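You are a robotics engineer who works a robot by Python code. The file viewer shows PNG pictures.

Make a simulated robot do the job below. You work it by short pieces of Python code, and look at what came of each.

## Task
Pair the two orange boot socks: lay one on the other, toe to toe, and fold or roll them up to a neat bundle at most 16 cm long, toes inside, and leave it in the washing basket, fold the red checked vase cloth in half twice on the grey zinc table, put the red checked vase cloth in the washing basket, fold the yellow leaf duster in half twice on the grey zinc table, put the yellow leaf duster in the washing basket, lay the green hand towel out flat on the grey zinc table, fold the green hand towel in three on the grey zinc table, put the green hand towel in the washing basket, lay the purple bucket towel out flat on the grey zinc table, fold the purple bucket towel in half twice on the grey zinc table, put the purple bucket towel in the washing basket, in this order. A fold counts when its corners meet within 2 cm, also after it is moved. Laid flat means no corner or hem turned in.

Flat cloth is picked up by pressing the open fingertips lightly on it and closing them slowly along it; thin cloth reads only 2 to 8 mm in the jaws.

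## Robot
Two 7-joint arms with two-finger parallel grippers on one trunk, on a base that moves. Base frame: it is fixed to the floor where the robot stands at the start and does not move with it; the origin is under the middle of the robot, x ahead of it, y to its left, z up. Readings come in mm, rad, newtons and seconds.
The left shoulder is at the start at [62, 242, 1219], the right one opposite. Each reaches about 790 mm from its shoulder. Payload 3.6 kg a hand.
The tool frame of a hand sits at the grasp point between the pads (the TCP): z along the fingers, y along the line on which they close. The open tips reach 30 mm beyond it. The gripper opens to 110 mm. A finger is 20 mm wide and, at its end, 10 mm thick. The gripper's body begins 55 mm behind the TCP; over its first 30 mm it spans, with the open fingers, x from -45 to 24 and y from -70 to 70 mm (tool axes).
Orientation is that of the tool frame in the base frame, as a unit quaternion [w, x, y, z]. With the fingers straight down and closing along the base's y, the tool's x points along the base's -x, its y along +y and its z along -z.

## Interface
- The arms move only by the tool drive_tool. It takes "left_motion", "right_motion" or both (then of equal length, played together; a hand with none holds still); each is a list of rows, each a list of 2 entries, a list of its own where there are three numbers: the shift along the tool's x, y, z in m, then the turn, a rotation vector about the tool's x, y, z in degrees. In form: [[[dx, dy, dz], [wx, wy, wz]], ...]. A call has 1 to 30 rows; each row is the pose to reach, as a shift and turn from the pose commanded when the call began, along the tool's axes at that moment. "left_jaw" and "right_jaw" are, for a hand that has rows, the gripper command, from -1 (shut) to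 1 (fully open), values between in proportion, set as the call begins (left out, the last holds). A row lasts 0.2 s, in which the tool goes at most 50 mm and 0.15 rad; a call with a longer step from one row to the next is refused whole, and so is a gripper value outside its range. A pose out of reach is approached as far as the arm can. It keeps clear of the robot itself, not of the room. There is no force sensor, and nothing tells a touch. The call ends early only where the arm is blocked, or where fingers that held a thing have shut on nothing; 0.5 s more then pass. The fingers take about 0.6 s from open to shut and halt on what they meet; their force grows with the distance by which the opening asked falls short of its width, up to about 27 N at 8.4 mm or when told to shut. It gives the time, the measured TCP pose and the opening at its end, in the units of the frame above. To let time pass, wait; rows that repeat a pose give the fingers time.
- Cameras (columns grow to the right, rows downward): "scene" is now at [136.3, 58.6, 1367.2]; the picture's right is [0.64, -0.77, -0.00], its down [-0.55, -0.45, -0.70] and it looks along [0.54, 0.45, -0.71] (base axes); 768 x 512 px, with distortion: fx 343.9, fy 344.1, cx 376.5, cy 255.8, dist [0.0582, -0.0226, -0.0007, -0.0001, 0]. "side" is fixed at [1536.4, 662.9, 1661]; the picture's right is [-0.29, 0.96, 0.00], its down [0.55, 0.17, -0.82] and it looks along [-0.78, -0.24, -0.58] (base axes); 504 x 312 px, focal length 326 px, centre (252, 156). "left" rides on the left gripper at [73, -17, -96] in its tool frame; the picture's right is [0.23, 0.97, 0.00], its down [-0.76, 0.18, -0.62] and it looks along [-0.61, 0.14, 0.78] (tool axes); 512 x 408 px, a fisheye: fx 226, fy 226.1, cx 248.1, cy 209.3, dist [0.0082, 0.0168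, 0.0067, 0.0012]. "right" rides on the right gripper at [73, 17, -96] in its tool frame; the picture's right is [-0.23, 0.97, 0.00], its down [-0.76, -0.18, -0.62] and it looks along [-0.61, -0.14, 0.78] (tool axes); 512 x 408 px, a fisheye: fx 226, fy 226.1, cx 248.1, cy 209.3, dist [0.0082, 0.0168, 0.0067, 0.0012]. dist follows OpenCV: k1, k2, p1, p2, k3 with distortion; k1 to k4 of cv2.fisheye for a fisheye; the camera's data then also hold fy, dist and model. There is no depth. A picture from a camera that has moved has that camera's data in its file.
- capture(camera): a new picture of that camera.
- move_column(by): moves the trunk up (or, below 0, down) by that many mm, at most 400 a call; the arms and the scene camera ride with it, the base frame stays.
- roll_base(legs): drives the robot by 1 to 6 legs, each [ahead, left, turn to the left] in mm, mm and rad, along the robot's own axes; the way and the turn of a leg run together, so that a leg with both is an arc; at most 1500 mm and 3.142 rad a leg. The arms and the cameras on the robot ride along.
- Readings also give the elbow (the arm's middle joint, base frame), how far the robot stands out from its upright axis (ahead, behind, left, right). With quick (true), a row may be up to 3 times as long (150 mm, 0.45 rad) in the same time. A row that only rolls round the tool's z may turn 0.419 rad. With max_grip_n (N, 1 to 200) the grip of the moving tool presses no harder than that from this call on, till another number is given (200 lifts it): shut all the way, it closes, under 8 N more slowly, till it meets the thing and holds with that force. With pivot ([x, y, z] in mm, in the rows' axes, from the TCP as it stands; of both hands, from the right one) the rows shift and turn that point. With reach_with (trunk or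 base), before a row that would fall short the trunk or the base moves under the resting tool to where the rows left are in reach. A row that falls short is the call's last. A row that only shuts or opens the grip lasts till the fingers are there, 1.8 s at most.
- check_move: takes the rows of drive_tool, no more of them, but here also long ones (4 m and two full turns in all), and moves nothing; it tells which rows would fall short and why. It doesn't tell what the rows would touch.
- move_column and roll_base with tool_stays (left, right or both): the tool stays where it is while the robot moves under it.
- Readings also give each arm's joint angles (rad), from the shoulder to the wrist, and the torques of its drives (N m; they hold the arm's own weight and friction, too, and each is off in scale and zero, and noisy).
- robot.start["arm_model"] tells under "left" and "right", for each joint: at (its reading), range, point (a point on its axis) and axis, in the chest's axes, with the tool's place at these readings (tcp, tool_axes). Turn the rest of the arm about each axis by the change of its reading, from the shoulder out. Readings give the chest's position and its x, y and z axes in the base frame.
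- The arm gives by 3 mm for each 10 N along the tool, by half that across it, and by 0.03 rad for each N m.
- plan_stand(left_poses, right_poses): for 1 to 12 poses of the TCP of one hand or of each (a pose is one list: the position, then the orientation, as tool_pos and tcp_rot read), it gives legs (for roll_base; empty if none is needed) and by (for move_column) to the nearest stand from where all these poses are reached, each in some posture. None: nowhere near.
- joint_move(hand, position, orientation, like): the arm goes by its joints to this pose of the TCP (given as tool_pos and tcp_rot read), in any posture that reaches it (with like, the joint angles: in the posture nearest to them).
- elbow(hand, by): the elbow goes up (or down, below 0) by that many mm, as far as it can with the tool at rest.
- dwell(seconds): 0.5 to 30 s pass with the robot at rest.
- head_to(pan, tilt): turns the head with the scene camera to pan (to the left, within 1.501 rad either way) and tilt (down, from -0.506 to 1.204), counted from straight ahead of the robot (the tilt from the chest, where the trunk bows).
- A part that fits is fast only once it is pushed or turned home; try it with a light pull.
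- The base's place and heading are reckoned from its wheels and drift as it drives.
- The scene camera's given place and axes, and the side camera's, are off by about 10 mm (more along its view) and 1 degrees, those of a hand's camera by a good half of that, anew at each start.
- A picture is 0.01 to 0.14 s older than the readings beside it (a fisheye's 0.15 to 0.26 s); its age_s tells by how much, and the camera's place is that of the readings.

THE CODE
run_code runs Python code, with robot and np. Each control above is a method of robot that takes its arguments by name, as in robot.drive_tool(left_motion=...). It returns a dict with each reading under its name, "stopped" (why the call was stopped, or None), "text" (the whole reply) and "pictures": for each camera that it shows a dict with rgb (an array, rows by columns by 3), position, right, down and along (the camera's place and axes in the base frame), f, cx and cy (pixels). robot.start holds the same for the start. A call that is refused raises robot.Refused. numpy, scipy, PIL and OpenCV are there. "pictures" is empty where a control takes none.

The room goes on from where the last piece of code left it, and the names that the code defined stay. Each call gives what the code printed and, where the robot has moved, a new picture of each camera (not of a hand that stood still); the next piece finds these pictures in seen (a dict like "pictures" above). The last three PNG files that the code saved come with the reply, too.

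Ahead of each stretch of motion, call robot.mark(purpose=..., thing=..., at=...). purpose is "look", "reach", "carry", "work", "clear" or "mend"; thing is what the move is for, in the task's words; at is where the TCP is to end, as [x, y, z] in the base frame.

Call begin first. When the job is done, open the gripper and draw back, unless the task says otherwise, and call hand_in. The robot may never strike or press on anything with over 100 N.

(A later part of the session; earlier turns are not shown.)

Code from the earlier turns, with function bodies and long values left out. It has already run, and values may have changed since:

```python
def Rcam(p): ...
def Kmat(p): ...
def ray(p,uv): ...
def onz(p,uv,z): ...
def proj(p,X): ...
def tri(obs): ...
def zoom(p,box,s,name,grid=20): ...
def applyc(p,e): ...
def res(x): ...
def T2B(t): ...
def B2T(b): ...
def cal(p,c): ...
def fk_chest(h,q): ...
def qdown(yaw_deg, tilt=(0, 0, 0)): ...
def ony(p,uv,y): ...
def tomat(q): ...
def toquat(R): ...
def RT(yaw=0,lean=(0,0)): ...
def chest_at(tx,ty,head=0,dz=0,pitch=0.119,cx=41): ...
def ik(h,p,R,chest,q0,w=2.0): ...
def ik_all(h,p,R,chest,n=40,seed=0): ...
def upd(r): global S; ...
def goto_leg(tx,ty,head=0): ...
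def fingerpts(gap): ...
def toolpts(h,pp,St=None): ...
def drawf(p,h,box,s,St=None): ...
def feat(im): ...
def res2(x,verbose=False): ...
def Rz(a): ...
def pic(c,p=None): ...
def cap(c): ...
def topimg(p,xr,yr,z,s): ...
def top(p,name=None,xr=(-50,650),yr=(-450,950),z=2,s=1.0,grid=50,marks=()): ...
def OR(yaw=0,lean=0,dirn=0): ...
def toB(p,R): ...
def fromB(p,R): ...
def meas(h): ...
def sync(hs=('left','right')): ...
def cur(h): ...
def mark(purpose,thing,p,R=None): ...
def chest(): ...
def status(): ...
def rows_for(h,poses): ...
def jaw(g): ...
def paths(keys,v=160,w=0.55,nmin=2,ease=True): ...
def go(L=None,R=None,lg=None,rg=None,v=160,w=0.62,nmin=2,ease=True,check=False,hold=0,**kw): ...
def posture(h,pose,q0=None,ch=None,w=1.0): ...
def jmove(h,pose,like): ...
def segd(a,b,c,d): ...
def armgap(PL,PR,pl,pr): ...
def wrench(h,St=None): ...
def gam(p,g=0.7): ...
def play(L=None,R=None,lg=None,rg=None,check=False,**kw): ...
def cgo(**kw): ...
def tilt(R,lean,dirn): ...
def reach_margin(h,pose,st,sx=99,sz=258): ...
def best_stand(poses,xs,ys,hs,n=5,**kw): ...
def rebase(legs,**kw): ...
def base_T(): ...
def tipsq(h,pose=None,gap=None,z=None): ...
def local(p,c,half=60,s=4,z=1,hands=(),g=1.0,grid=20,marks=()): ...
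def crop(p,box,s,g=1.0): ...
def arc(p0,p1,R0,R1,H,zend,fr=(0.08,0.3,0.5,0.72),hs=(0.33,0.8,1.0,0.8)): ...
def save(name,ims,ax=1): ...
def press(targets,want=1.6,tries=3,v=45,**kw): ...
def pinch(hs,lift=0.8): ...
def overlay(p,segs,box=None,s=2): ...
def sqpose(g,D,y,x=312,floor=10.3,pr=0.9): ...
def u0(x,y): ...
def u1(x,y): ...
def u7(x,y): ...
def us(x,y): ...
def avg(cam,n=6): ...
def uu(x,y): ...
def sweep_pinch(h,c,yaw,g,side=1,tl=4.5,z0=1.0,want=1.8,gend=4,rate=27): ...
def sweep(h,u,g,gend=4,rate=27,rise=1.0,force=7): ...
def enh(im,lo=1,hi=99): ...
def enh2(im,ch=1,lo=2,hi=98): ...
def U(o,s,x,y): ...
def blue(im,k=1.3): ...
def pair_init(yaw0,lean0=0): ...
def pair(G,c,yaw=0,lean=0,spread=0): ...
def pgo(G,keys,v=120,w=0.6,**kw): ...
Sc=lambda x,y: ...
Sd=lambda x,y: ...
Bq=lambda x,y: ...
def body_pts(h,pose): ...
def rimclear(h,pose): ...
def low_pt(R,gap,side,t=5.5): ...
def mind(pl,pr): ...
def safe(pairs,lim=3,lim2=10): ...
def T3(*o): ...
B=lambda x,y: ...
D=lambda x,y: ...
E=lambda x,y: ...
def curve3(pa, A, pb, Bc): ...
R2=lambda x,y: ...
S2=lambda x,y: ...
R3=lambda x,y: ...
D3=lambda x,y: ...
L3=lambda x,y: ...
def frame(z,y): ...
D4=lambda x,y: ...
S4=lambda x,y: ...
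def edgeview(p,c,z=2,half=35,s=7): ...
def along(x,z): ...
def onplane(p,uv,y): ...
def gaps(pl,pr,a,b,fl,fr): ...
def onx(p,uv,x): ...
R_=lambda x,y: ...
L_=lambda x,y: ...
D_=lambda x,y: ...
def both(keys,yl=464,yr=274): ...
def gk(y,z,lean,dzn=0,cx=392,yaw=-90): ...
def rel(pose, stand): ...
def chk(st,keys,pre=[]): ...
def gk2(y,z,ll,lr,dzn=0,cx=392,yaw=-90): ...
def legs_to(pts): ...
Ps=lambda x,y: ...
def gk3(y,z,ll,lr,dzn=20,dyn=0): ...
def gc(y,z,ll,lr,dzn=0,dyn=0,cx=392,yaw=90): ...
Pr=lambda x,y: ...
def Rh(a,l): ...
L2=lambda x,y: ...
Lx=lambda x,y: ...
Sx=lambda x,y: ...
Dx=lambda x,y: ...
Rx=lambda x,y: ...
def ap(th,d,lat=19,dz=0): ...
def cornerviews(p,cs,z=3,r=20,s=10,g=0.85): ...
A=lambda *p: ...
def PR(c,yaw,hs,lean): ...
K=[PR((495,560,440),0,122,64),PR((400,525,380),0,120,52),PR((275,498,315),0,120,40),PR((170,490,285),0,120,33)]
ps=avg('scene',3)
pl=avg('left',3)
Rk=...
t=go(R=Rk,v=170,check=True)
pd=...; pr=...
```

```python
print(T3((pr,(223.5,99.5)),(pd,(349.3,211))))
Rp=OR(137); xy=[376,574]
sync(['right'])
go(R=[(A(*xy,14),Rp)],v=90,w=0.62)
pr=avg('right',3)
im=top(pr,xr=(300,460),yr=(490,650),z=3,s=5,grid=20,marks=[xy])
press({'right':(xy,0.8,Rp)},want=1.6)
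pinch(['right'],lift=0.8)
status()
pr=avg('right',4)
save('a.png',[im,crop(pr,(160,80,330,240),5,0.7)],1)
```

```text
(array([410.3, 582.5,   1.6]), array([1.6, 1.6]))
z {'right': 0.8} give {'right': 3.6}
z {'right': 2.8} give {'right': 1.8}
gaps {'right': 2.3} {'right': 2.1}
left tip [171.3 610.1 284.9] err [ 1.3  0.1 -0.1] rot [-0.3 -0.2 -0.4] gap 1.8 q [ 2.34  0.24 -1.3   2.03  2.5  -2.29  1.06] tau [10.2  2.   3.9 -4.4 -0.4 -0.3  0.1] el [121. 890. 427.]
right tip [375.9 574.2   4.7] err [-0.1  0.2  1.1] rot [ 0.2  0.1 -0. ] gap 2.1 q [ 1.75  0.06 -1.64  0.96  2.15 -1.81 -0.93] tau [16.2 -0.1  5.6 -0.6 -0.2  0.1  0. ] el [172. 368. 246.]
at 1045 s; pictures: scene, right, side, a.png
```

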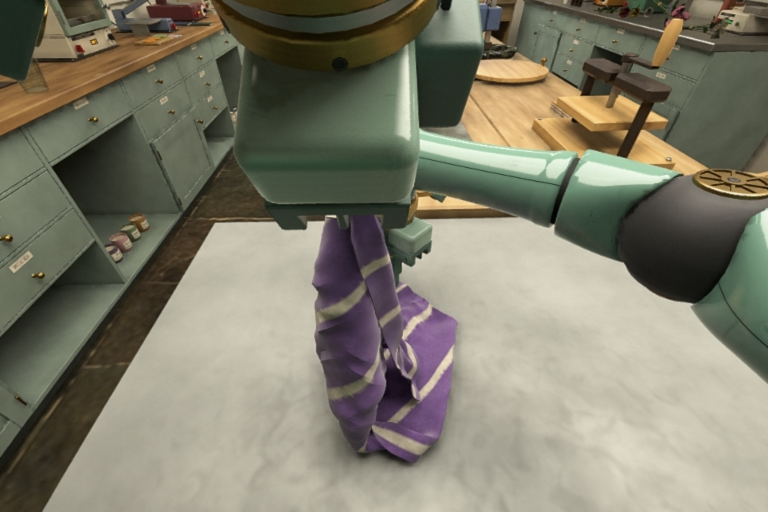

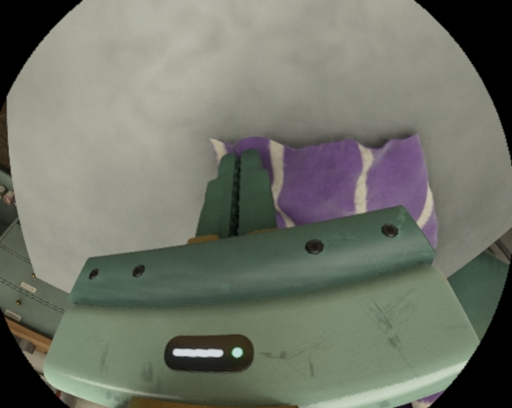

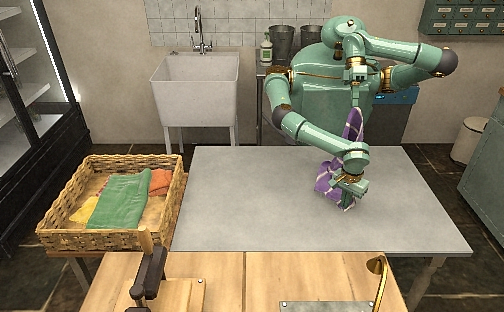

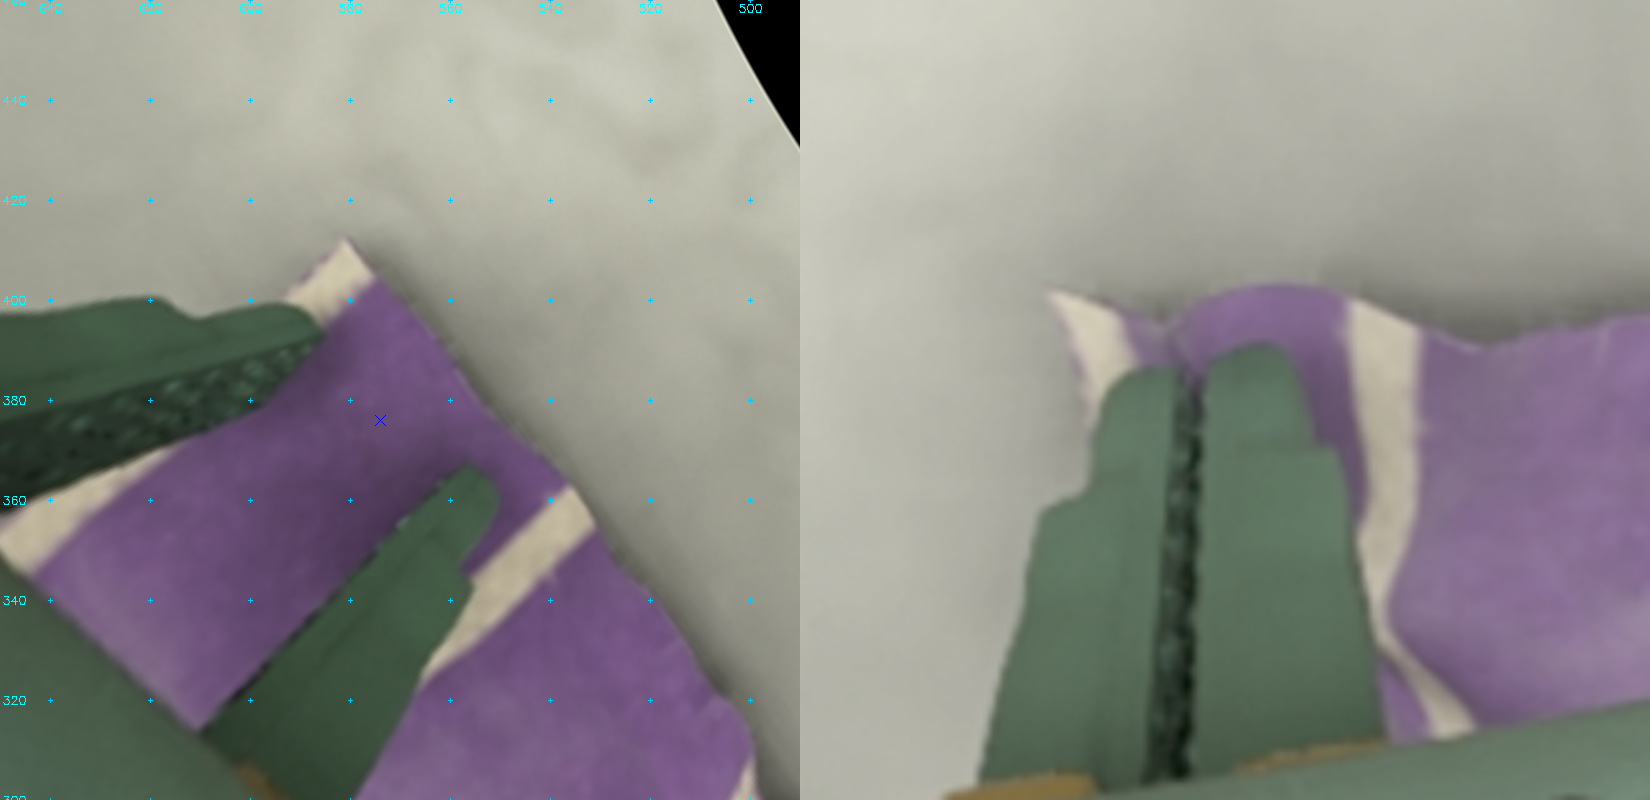

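```python
def keysfor(x,z,lean):
    Lk=[(A(170,640,288),OR(-110,33,0)),(A(160,710,292),OR(-150,32,0)),(A(x,772,z),OR(-180,lean,0))]
    Rk=[(A(360,545,110),OR(132,5,0)),(A(280,440,235),OR(110,24,0)),(A(x,372,z),OR(91,lean,0))]
    return Lk,Rk
for x,z,lean in [(110,295,25),(110,295,35),(110,295,45),(90,295,30),(130,295,35),(110,270,20),(150,300,38)]:
    Lk,Rk=keysfor(x,z,lean)
    o=paths({'left':Lk,'right':Rk},150,0.62)
    t=robot.check_move(left_motion=rows_for('left',o['left']),right_motion=rows_for('right',o['right']))['text']
    print(x,z,lean,len(o['left']),t[:330].replace('\n',' | '))
```

```text
110 295 25 18 every row is in reach
110 295 35 18 every row is in reach
110 295 45 18 left hand would fall short: row 17, 18 (row 17: joint 4 at its end (1 is at the shoulder); short by 8.0 mm and 0.052 rad; the last pose is in reach with the trunk moved by -50.0 mm; with reach_with the robot looks for a place from which the rows are in reach) | right hand would fall short: row 17, 18 (row 17: joint 4 at its end (1
90 295 30 18 every row is in reach
130 295 35 17 every row is in reach
110 270 20 18 every row is in reach
150 300 38 17 every row is in reach
at 1045 s; pictures: scene, side
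```

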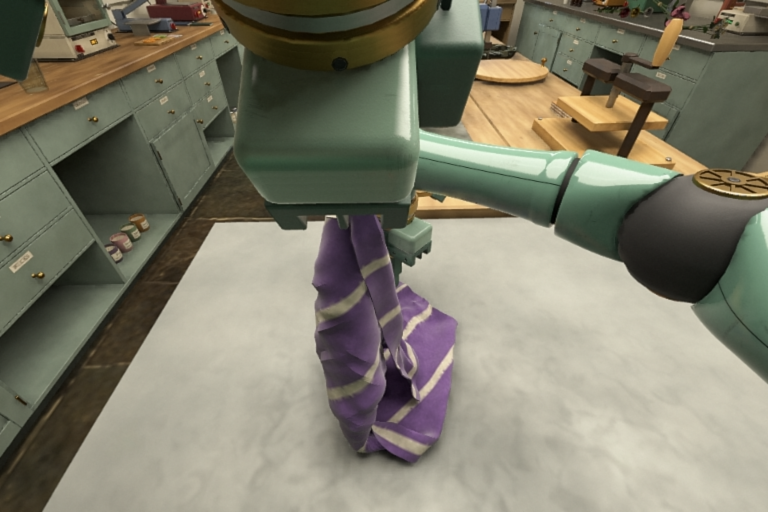

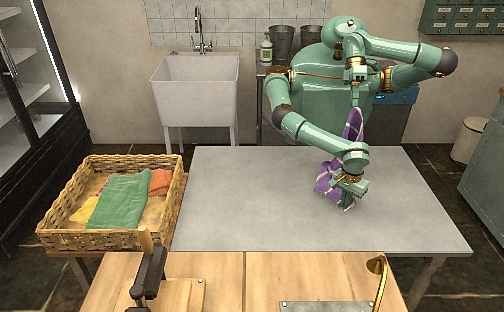

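```python
Lk=[(A(170,640,290),OR(-110,33,0)),(A(150,710,300),OR(-150,32,0)),(A(85,772,308),OR(-180,30,0))]
Rk=[(A(360,545,110),OR(132,5,0)),(A(275,440,235),OR(110,24,0)),(A(85,374,290),OR(91,29,0))]
mark('mend','purple bucket towel',*Lk[-1])
cgo(L=Lk,R=Rk,v=150)
status()
pd=avg('side',5); pl=avg('left',2); pr=avg('right',2)
save('a.png',[crop(pd,(260,85,430,200),8,0.8)],1)
```

```text
left tip [ 87.6 772.6 307.7] err [ 2.6  0.6 -0.3] rot [-0.2  0.2 -0. ] gap 1.8 q [ 2.71  0.85 -1.36  2.39  2.86 -2.11 -0.81] tau [ 5.5 -2.   2.5 -6.5 -0.4 -0.3  0.1] el [  -7. 1058.  444.]
right tip [ 85.  372.6 289.7] err [-0.  -1.4 -0.3] rot [ 0.3  0.4 -0.1] gap 2.1 q [ 2.79  1.09 -1.49  2.46  2.86 -2.11  0.56] tau [ 4.1 -5.8  3.3 -5.6 -0.7 -0.2 -0. ] el [-53.  96. 404.]
at 1050 s; pictures: scene, right, left, side, a.png
```

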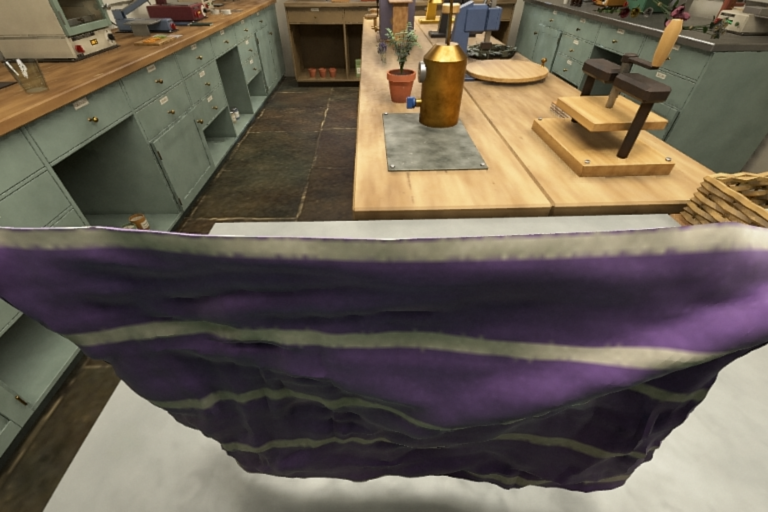

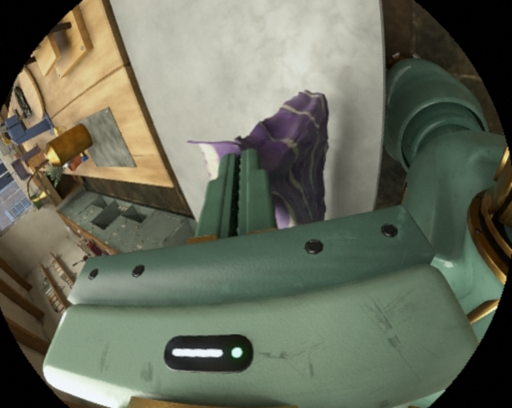

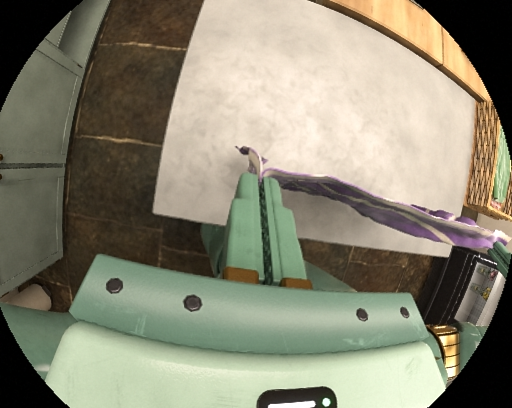

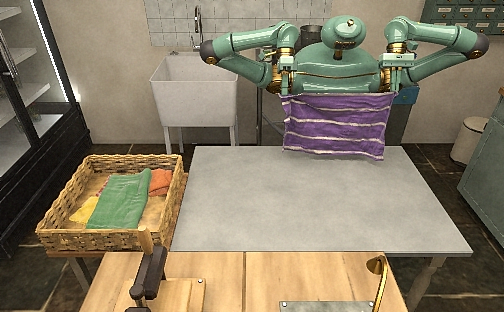

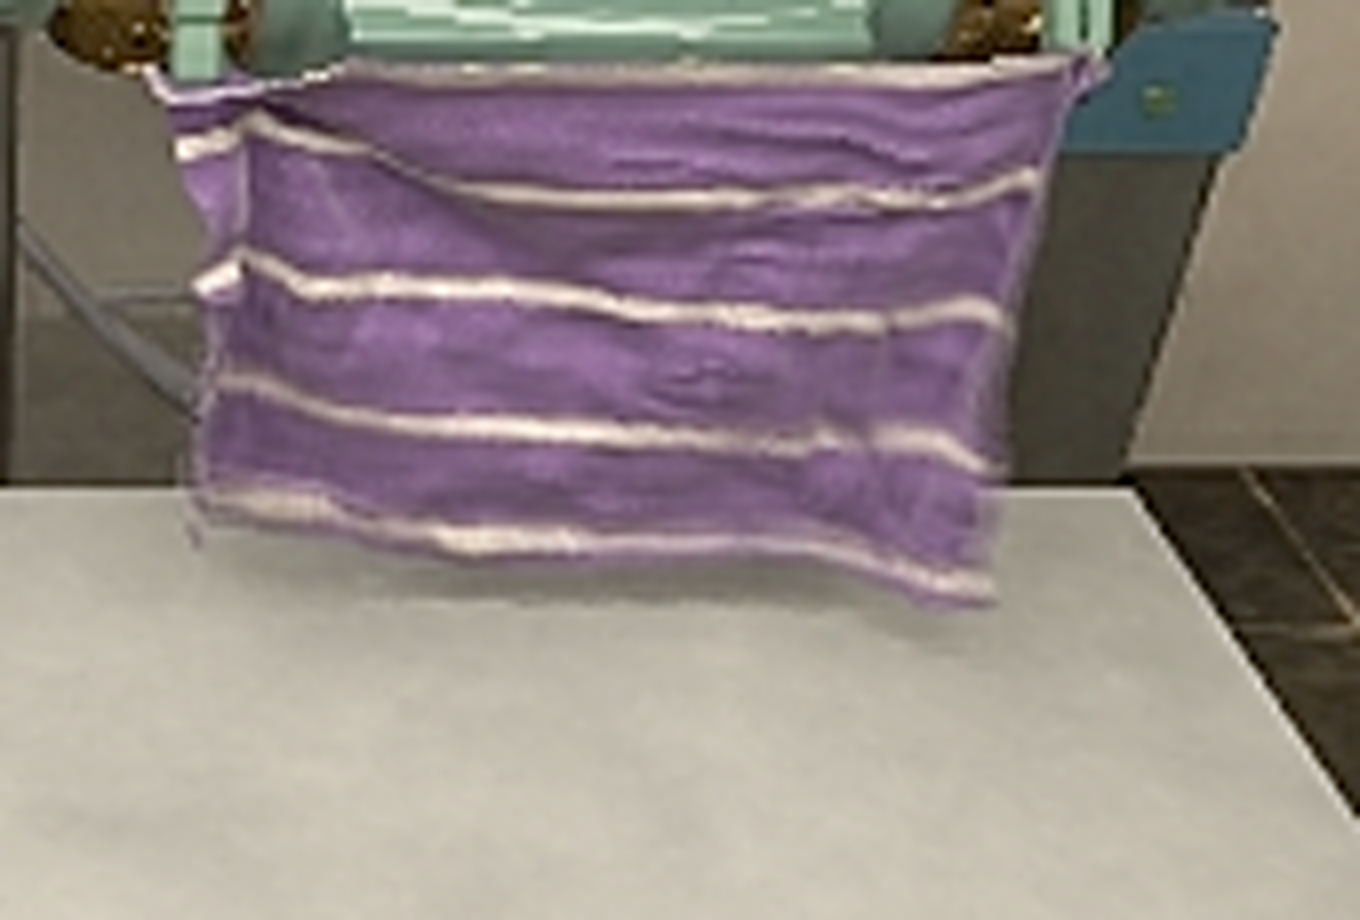

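```python
Lk=[(A(108,774,280),OR(-180,28,0)),(A(215,775,190),OR(-180,18,0)),(A(315,776,98),OR(-180,8,0)),(A(392,776,9),OR(-180,0,0))]
Rk=[(A(106,372,262),OR(91,27,0)),(A(206,371,176),OR(91,17,0)),(A(298,370,90),OR(90,7,0)),(A(366,370,9),OR(90,0,0))]
mark('mend','purple bucket towel',*Lk[-1])
cgo(L=Lk,R=Rk,v=130)
status()
ps=avg('scene',4)
save('a.png',[top(ps,xr=(40,480),yr=(280,880),z=3,s=2.6)],1)
```

```text
left tip [393.9 774.5   8.1] err [ 1.9 -1.5 -0.9] rot [-0.2 -0.1 -0.3] gap 1.8 q [ 1.65  0.42 -1.43  1.14  2.06 -1.95 -1.8 ] tau [16.3  1.   4.4  1.7 -0.1  0.1  0. ] el [156. 942. 225.]
right tip [365.4 370.4   7.6] err [-0.6  0.4 -1.4] rot [ 0.2 -0.1  0.1] gap 2.1 q [ 1.72  0.62 -1.57  1.34  2.11 -1.85 -0.26] tau [16.5  0.4  7.5 -0.6 -0.3  0.  -0. ] el [129. 201. 242.]
at 1055 s; pictures: scene, right, left, side, a.png
```

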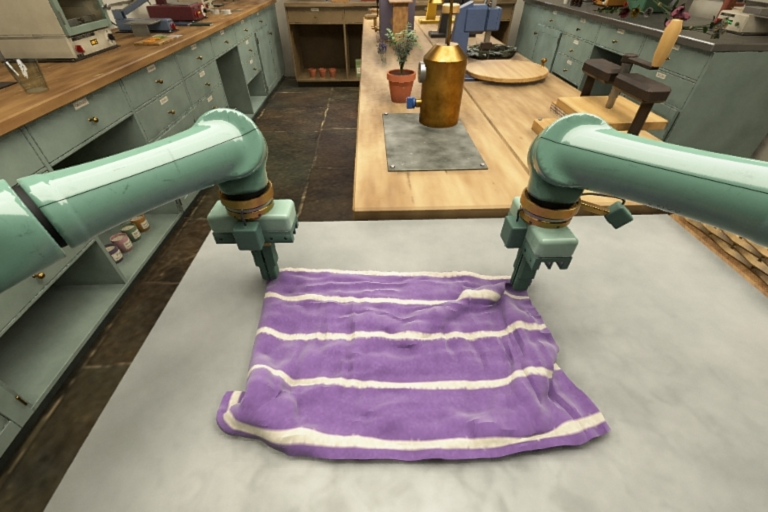

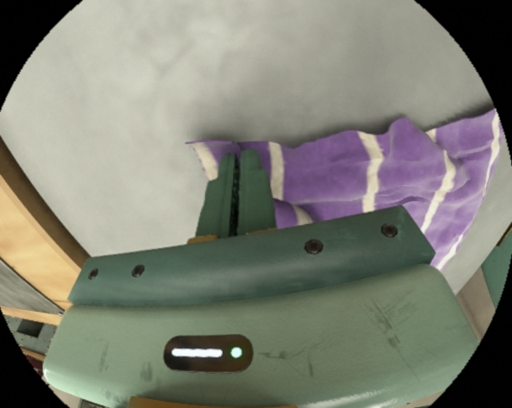

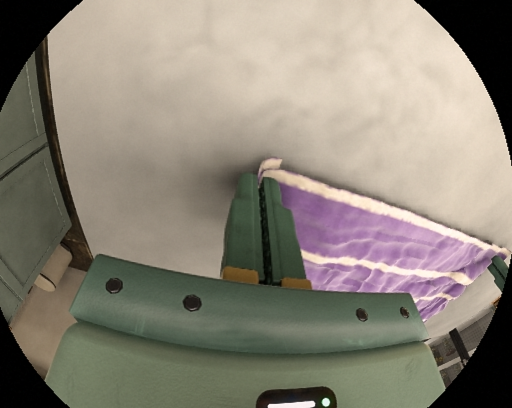

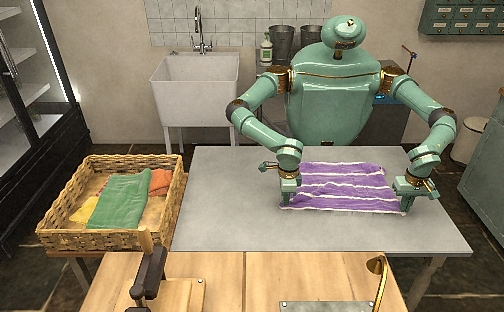

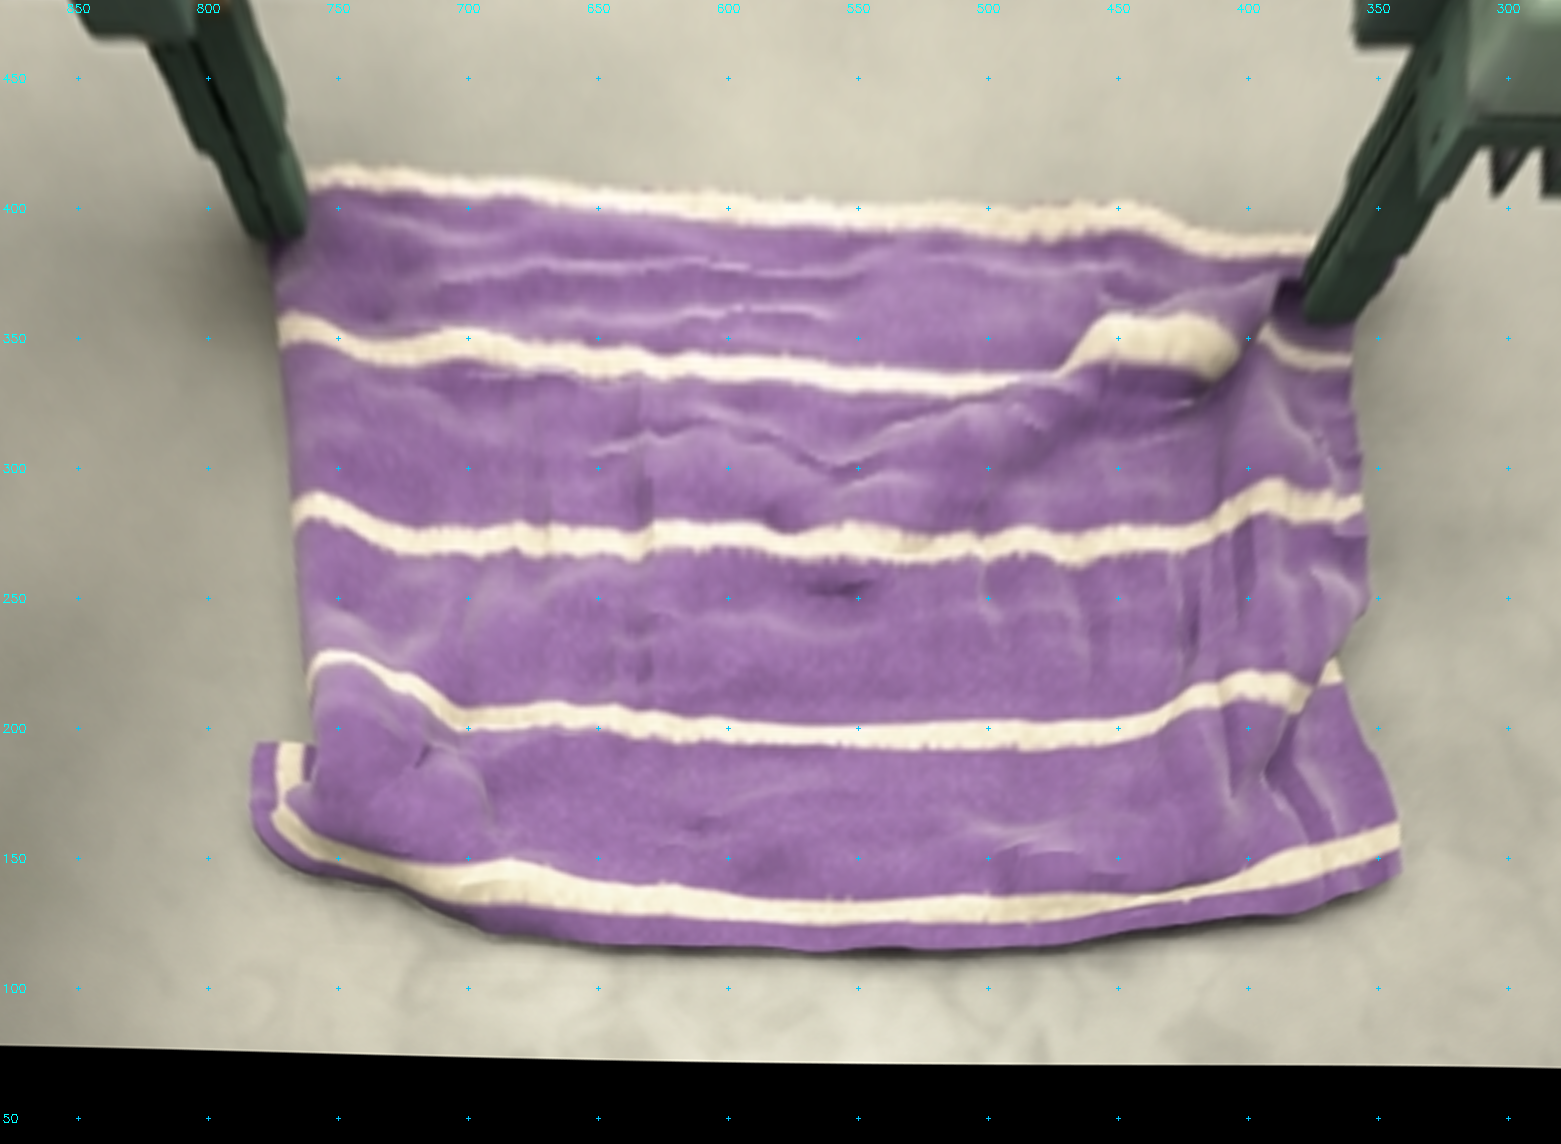

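```python
mark('clear','purple bucket towel',A(370,790,75),OR(-150))
Lk=[(A(393,778,30),OR(-180)),(A(360,800,85),OR(-150))]
Rk=[(A(367,370,30),OR(90)),(A(385,385,85),OR(118))]
o=paths({'left':Lk,'right':Rk},110,0.62)
play(L=[cur('left')]*2+o['left'],R=[cur('right')]*2+o['right'],lg=32,rg=32)
status()
ps=avg('scene',6); pl=avg('left',4); pr=avg('right',4); pd=avg('side',6)
save('a.png',[top(ps,xr=(80,450),yr=(310,850),z=3,s=3)],1)
save('b.png',[top(pl,xr=(130,450),yr=(600,850),z=3,s=3),top(pr,xr=(130,450),yr=(310,560),z=3,s=3)],1)
```

```text
left tip [361.8 799.2  83.5] err [ 1.8 -0.8 -1.5] rot [-0.3 -0.  -0.2] gap 32.0 q [ 1.85  0.57 -1.53  1.36  2.29 -2.03 -1.15] tau [15.6 -0.1  4.5 -0.   0.  -0.   0. ] el [140. 985. 278.]
right tip [385.  385.3  84.1] err [ 0.   0.3 -0.9] rot [0.4 0.4 0.2] gap 32.0 q [ 1.82  0.52 -1.47  1.19  2.27 -2.09 -0.68] tau [17.3  0.2  7.1  0.1 -0.3  0.1  0. ] el [144. 229. 271.]
at 1058 s; pictures: scene, right, left, side, a.png, b.png
```

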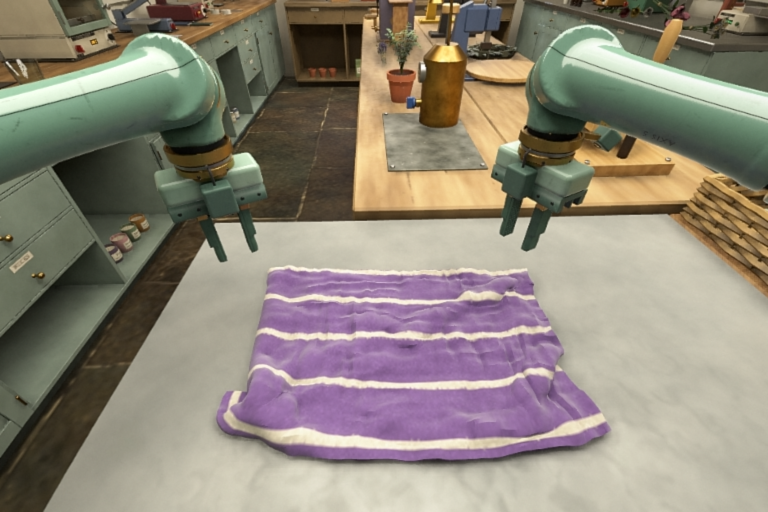

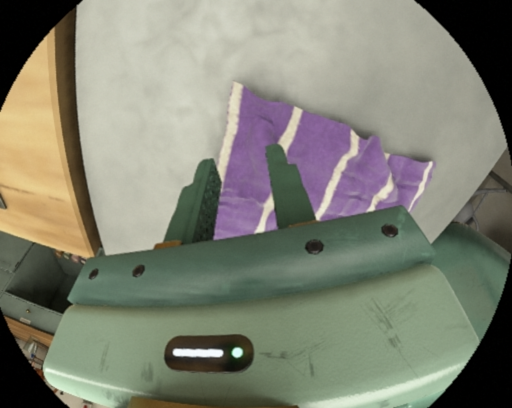

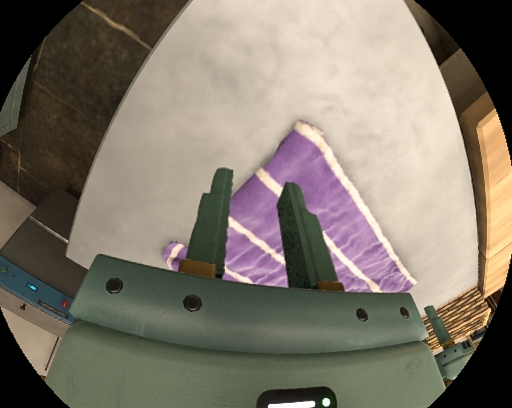

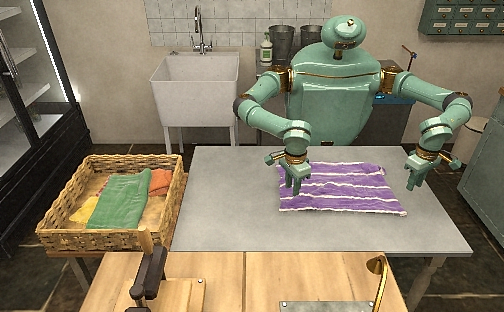

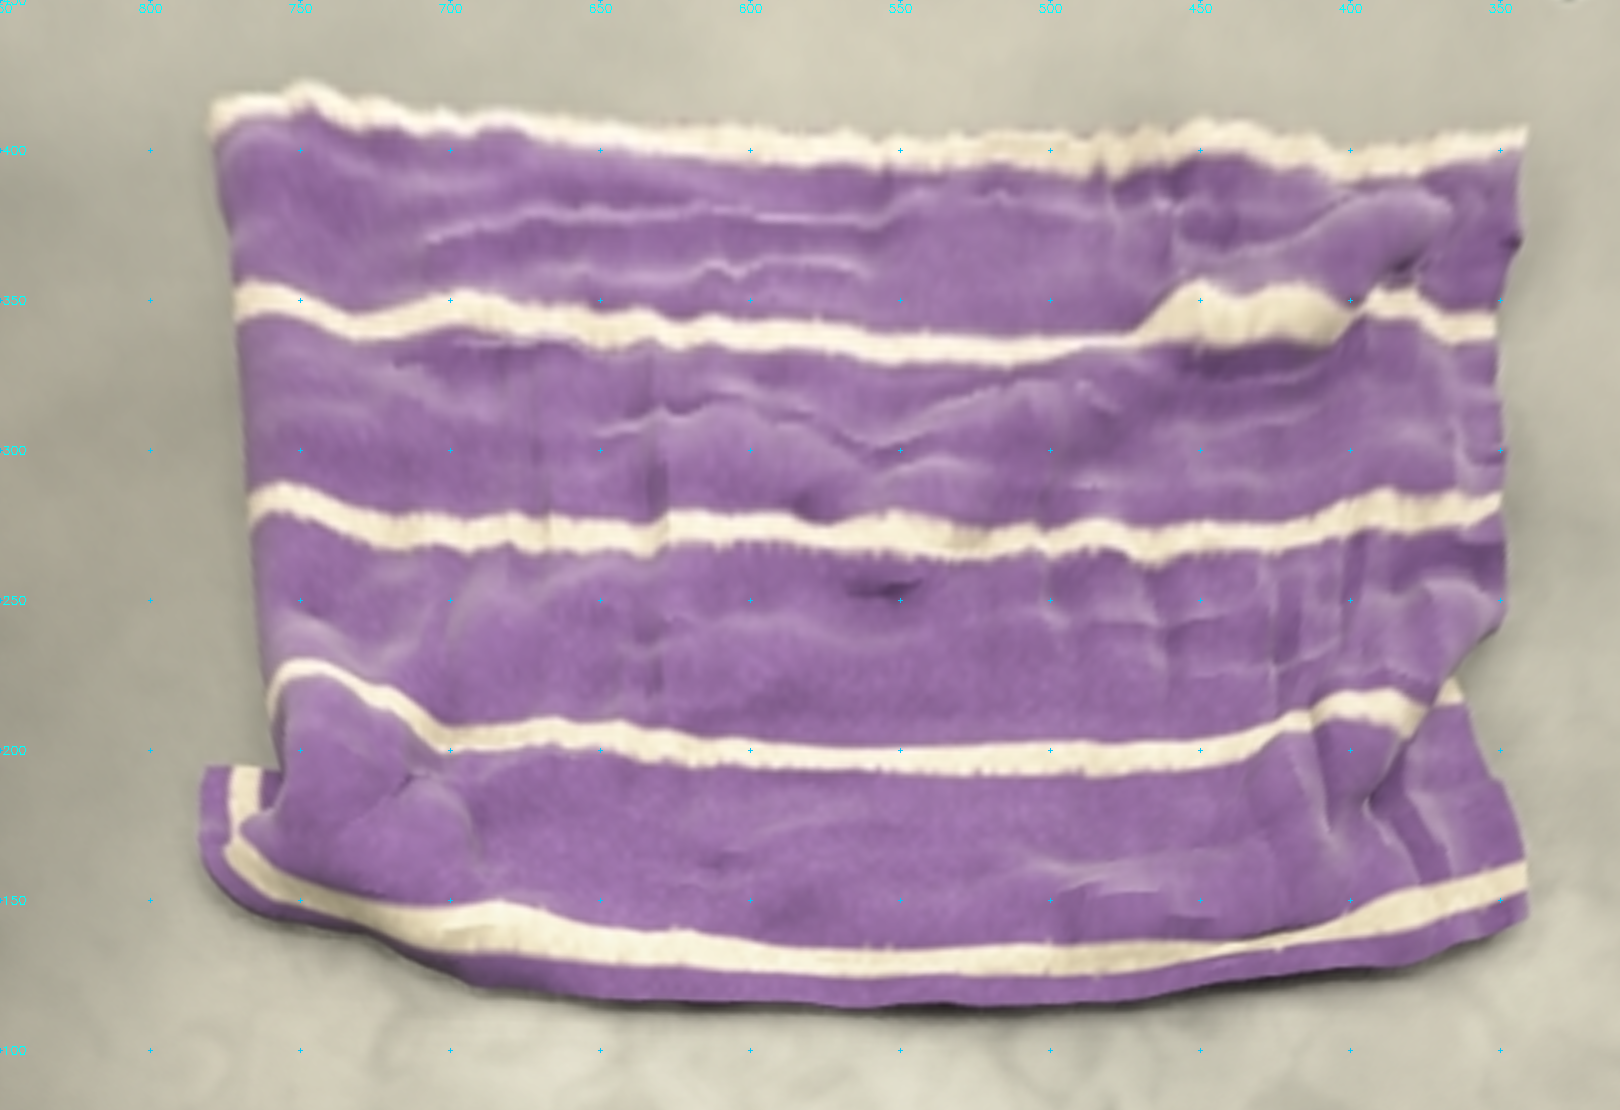

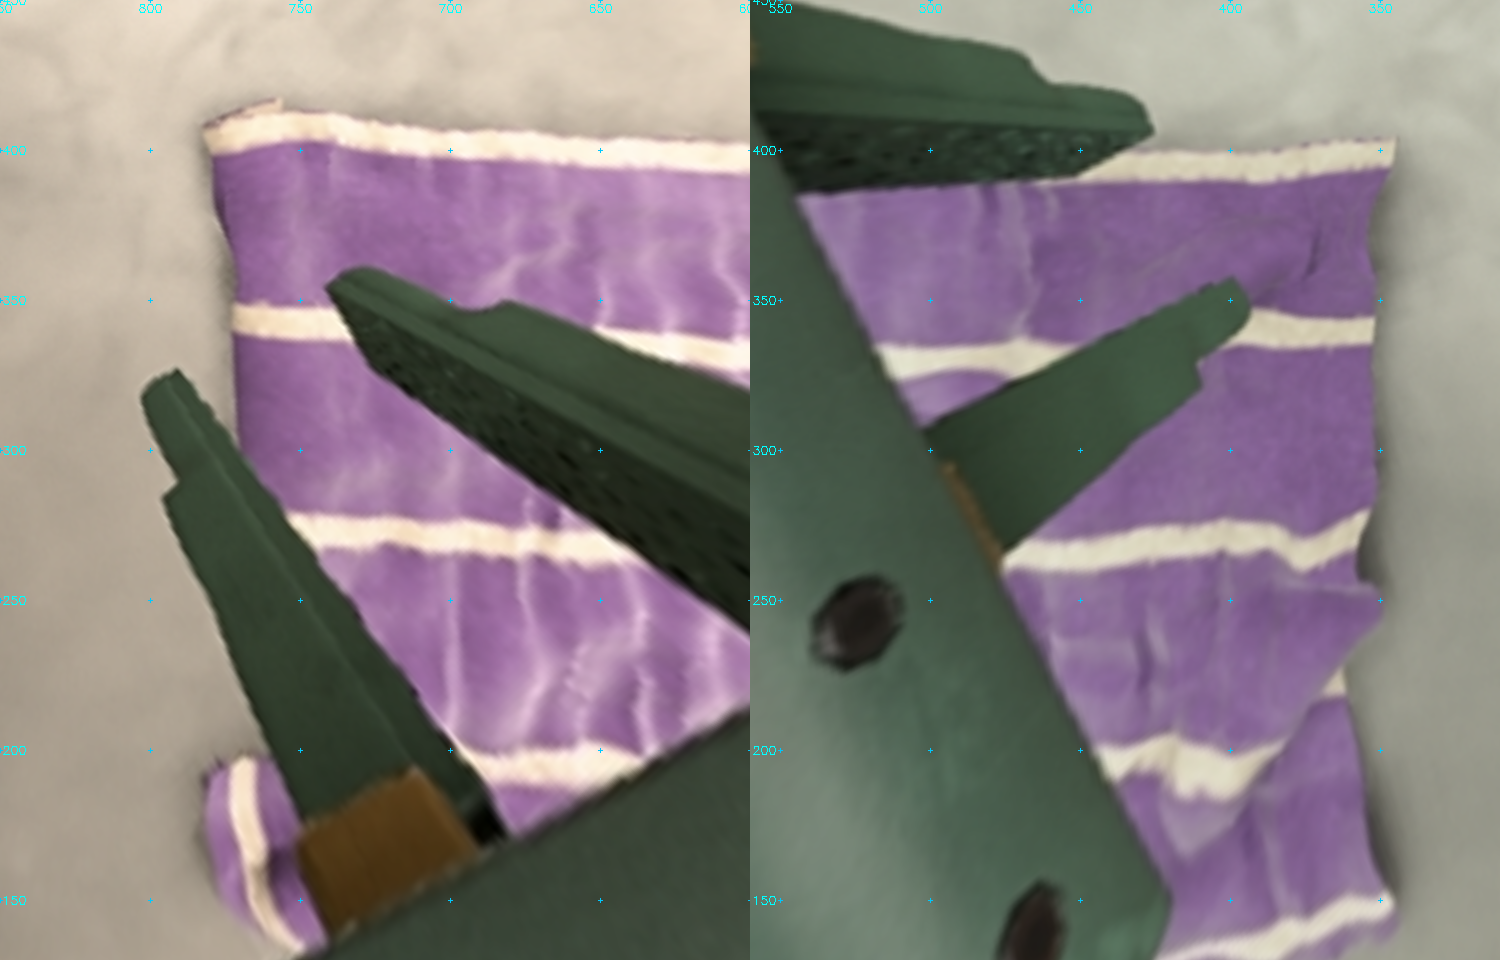

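```python
Lk=[(A(290,760,90),OR(-108)),(A(185,660,70),OR(-50)),(A(138,575,28),OR(-2)),(A(137,572,16),OR(0))]
Rk=[(A(385,440,85),OR(138)),(A(385,520,65),OR(162)),(A(384,570,28),OR(179)),(A(384,573,16),OR(180))]
mark('reach','purple bucket towel',A(137,572,2),OR(0))
cgo(L=Lk,R=Rk,v=170,w=0.68,lg=40,rg=40)
status()
pl=avg('left',4); pr=avg('right',4)
save('a.png',[top(pl,xr=(90,250),yr=(320,820),z=3,s=3,marks=[(137,572)]),top(pr,xr=(290,440),yr=(320,820),z=3,s=3,marks=[(384,573)])],0)
```

```text
left tip [137.7 572.4  16.3] err [0.7 0.4 0.3] rot [0.3 0.2 0. ] gap 39.8 q [ 2.31 -0.02 -2.1   1.94  2.26 -1.1   1.98] tau [10.8  3.6  3.4 -2.6 -0.1  0.2  0. ] el [138. 811. 400.]
right tip [383.6 572.8  15.7] err [-0.4 -0.2 -0.3] rot [-0.1  0.  -0.2] gap 40.0 q [ 1.62  0.02 -1.31  0.9   1.97 -2.06 -1.61] tau [17.1 -1.3  5.8  1.4 -0.3  0.1 -0. ] el [169. 379. 216.]
at 1062 s; pictures: scene, right, left, side, a.png
```

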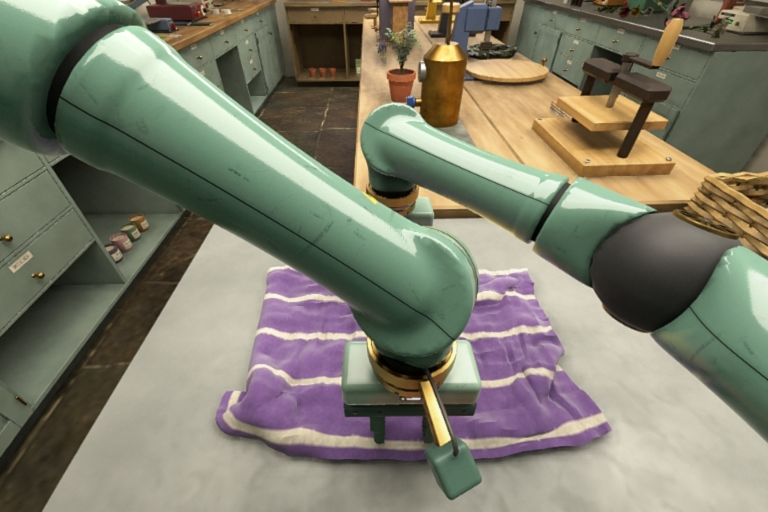

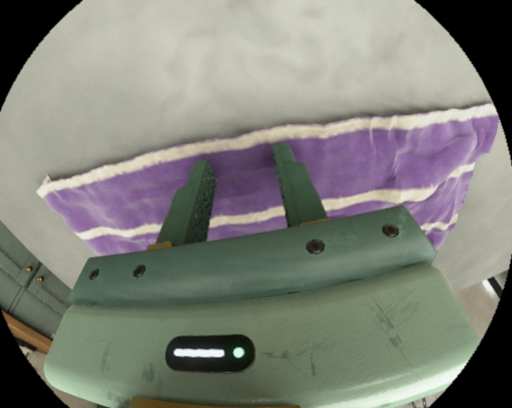

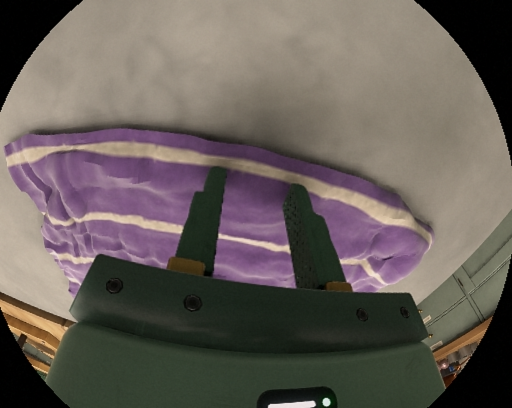

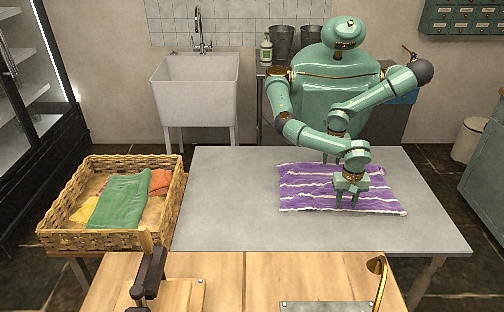

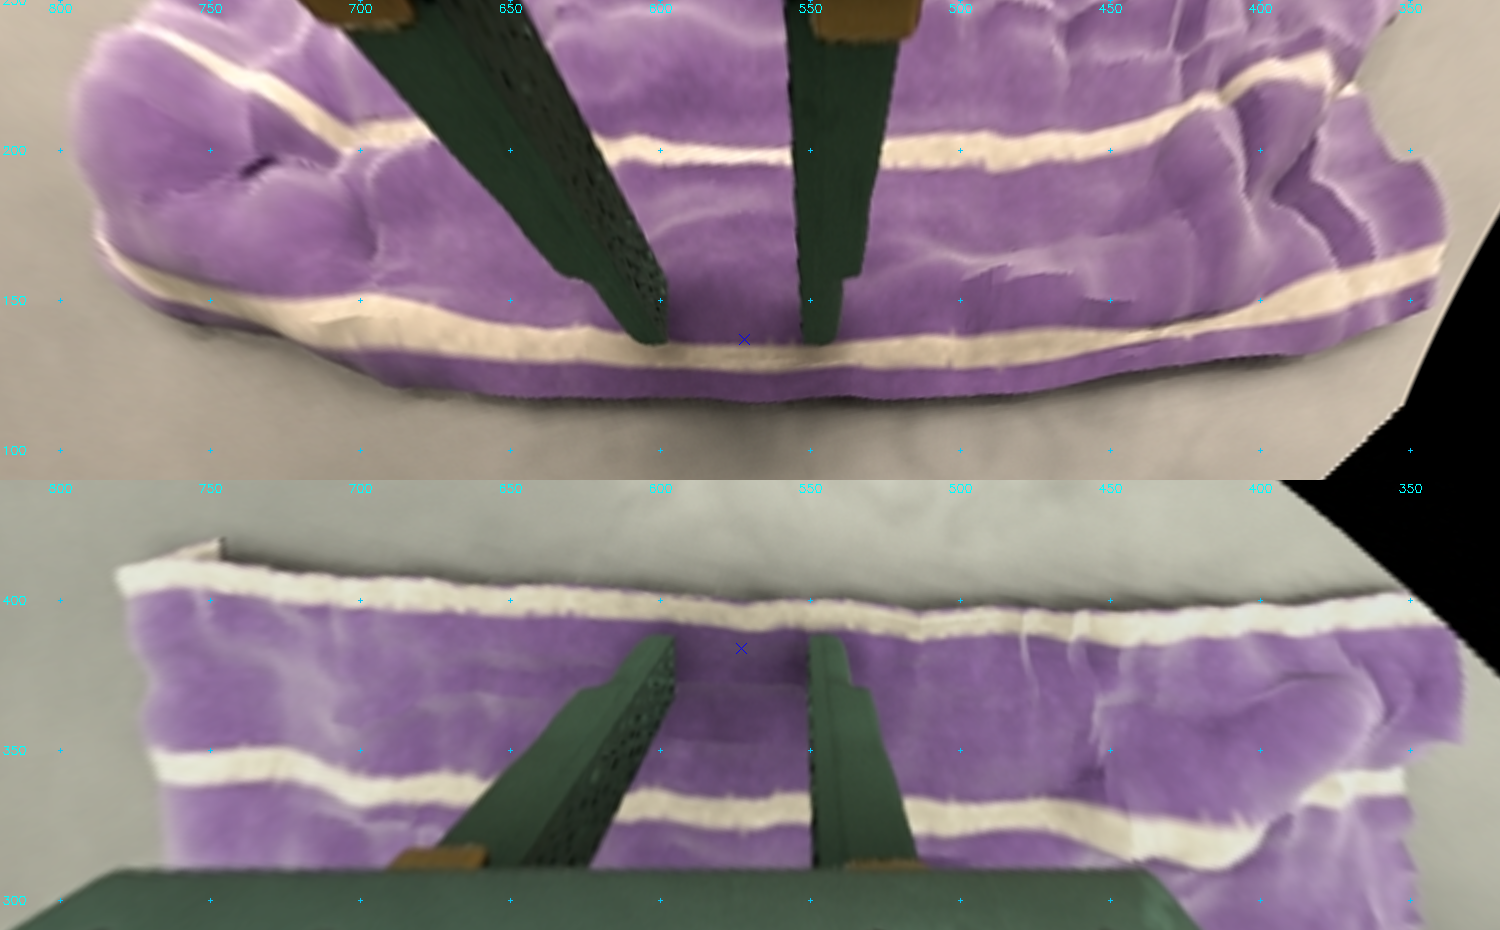

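```python
press({'left':([136,572.5],1.2,OR(0)),'right':([381,573],1.2,OR(180))},want=1.6)
P1=dict(l=avg('left',3),r=avg('right',3),s=avg('scene',3))
pinch(['left','right'],lift=0.8)
status()
P2=dict(l=avg('left',3),r=avg('right',3),s=avg('scene',3))
save('a.png',[top(P1['s'],xr=(90,450),yr=(310,830),z=3,s=1.6),top(P2['s'],xr=(90,450),yr=(310,830),z=3,s=1.6)],1)
save('b.png',[crop(P2['l'],(190,130,340,290),5,0.7),crop(P2['r'],(170,115,320,275),5,0.7)],1)
```

```text
z {'left': 1.2, 'right': 1.2} give {'left': 1.9, 'right': 1.9}
gaps {'left': 2.9, 'right': 2.6} {'left': 2.3, 'right': 2.3}
left tip [136.4 571.5   3.1] err [ 0.4 -1.   1.1] rot [-0.3 -0.2 -0.1] gap 2.3 q [ 2.28 -0.03 -2.12  1.95  2.2  -1.06  2.  ] tau [10.1  2.8  2.9 -2.1 -0.1  0.1  0.1] el [142. 808. 393.]
right tip [380.8 573.6   3.3] err [-0.2  0.6  1.3] rot [ 0.5 -0.1  0.5] gap 2.3 q [ 1.61  0.04 -1.34  0.92  1.96 -2.   -1.64] tau [15.9 -1.1  5.1  1.1 -0.2  0.1  0. ] el [169. 375. 211.]
at 1068 s; pictures: scene, right, left, side, a.png, b.png
```

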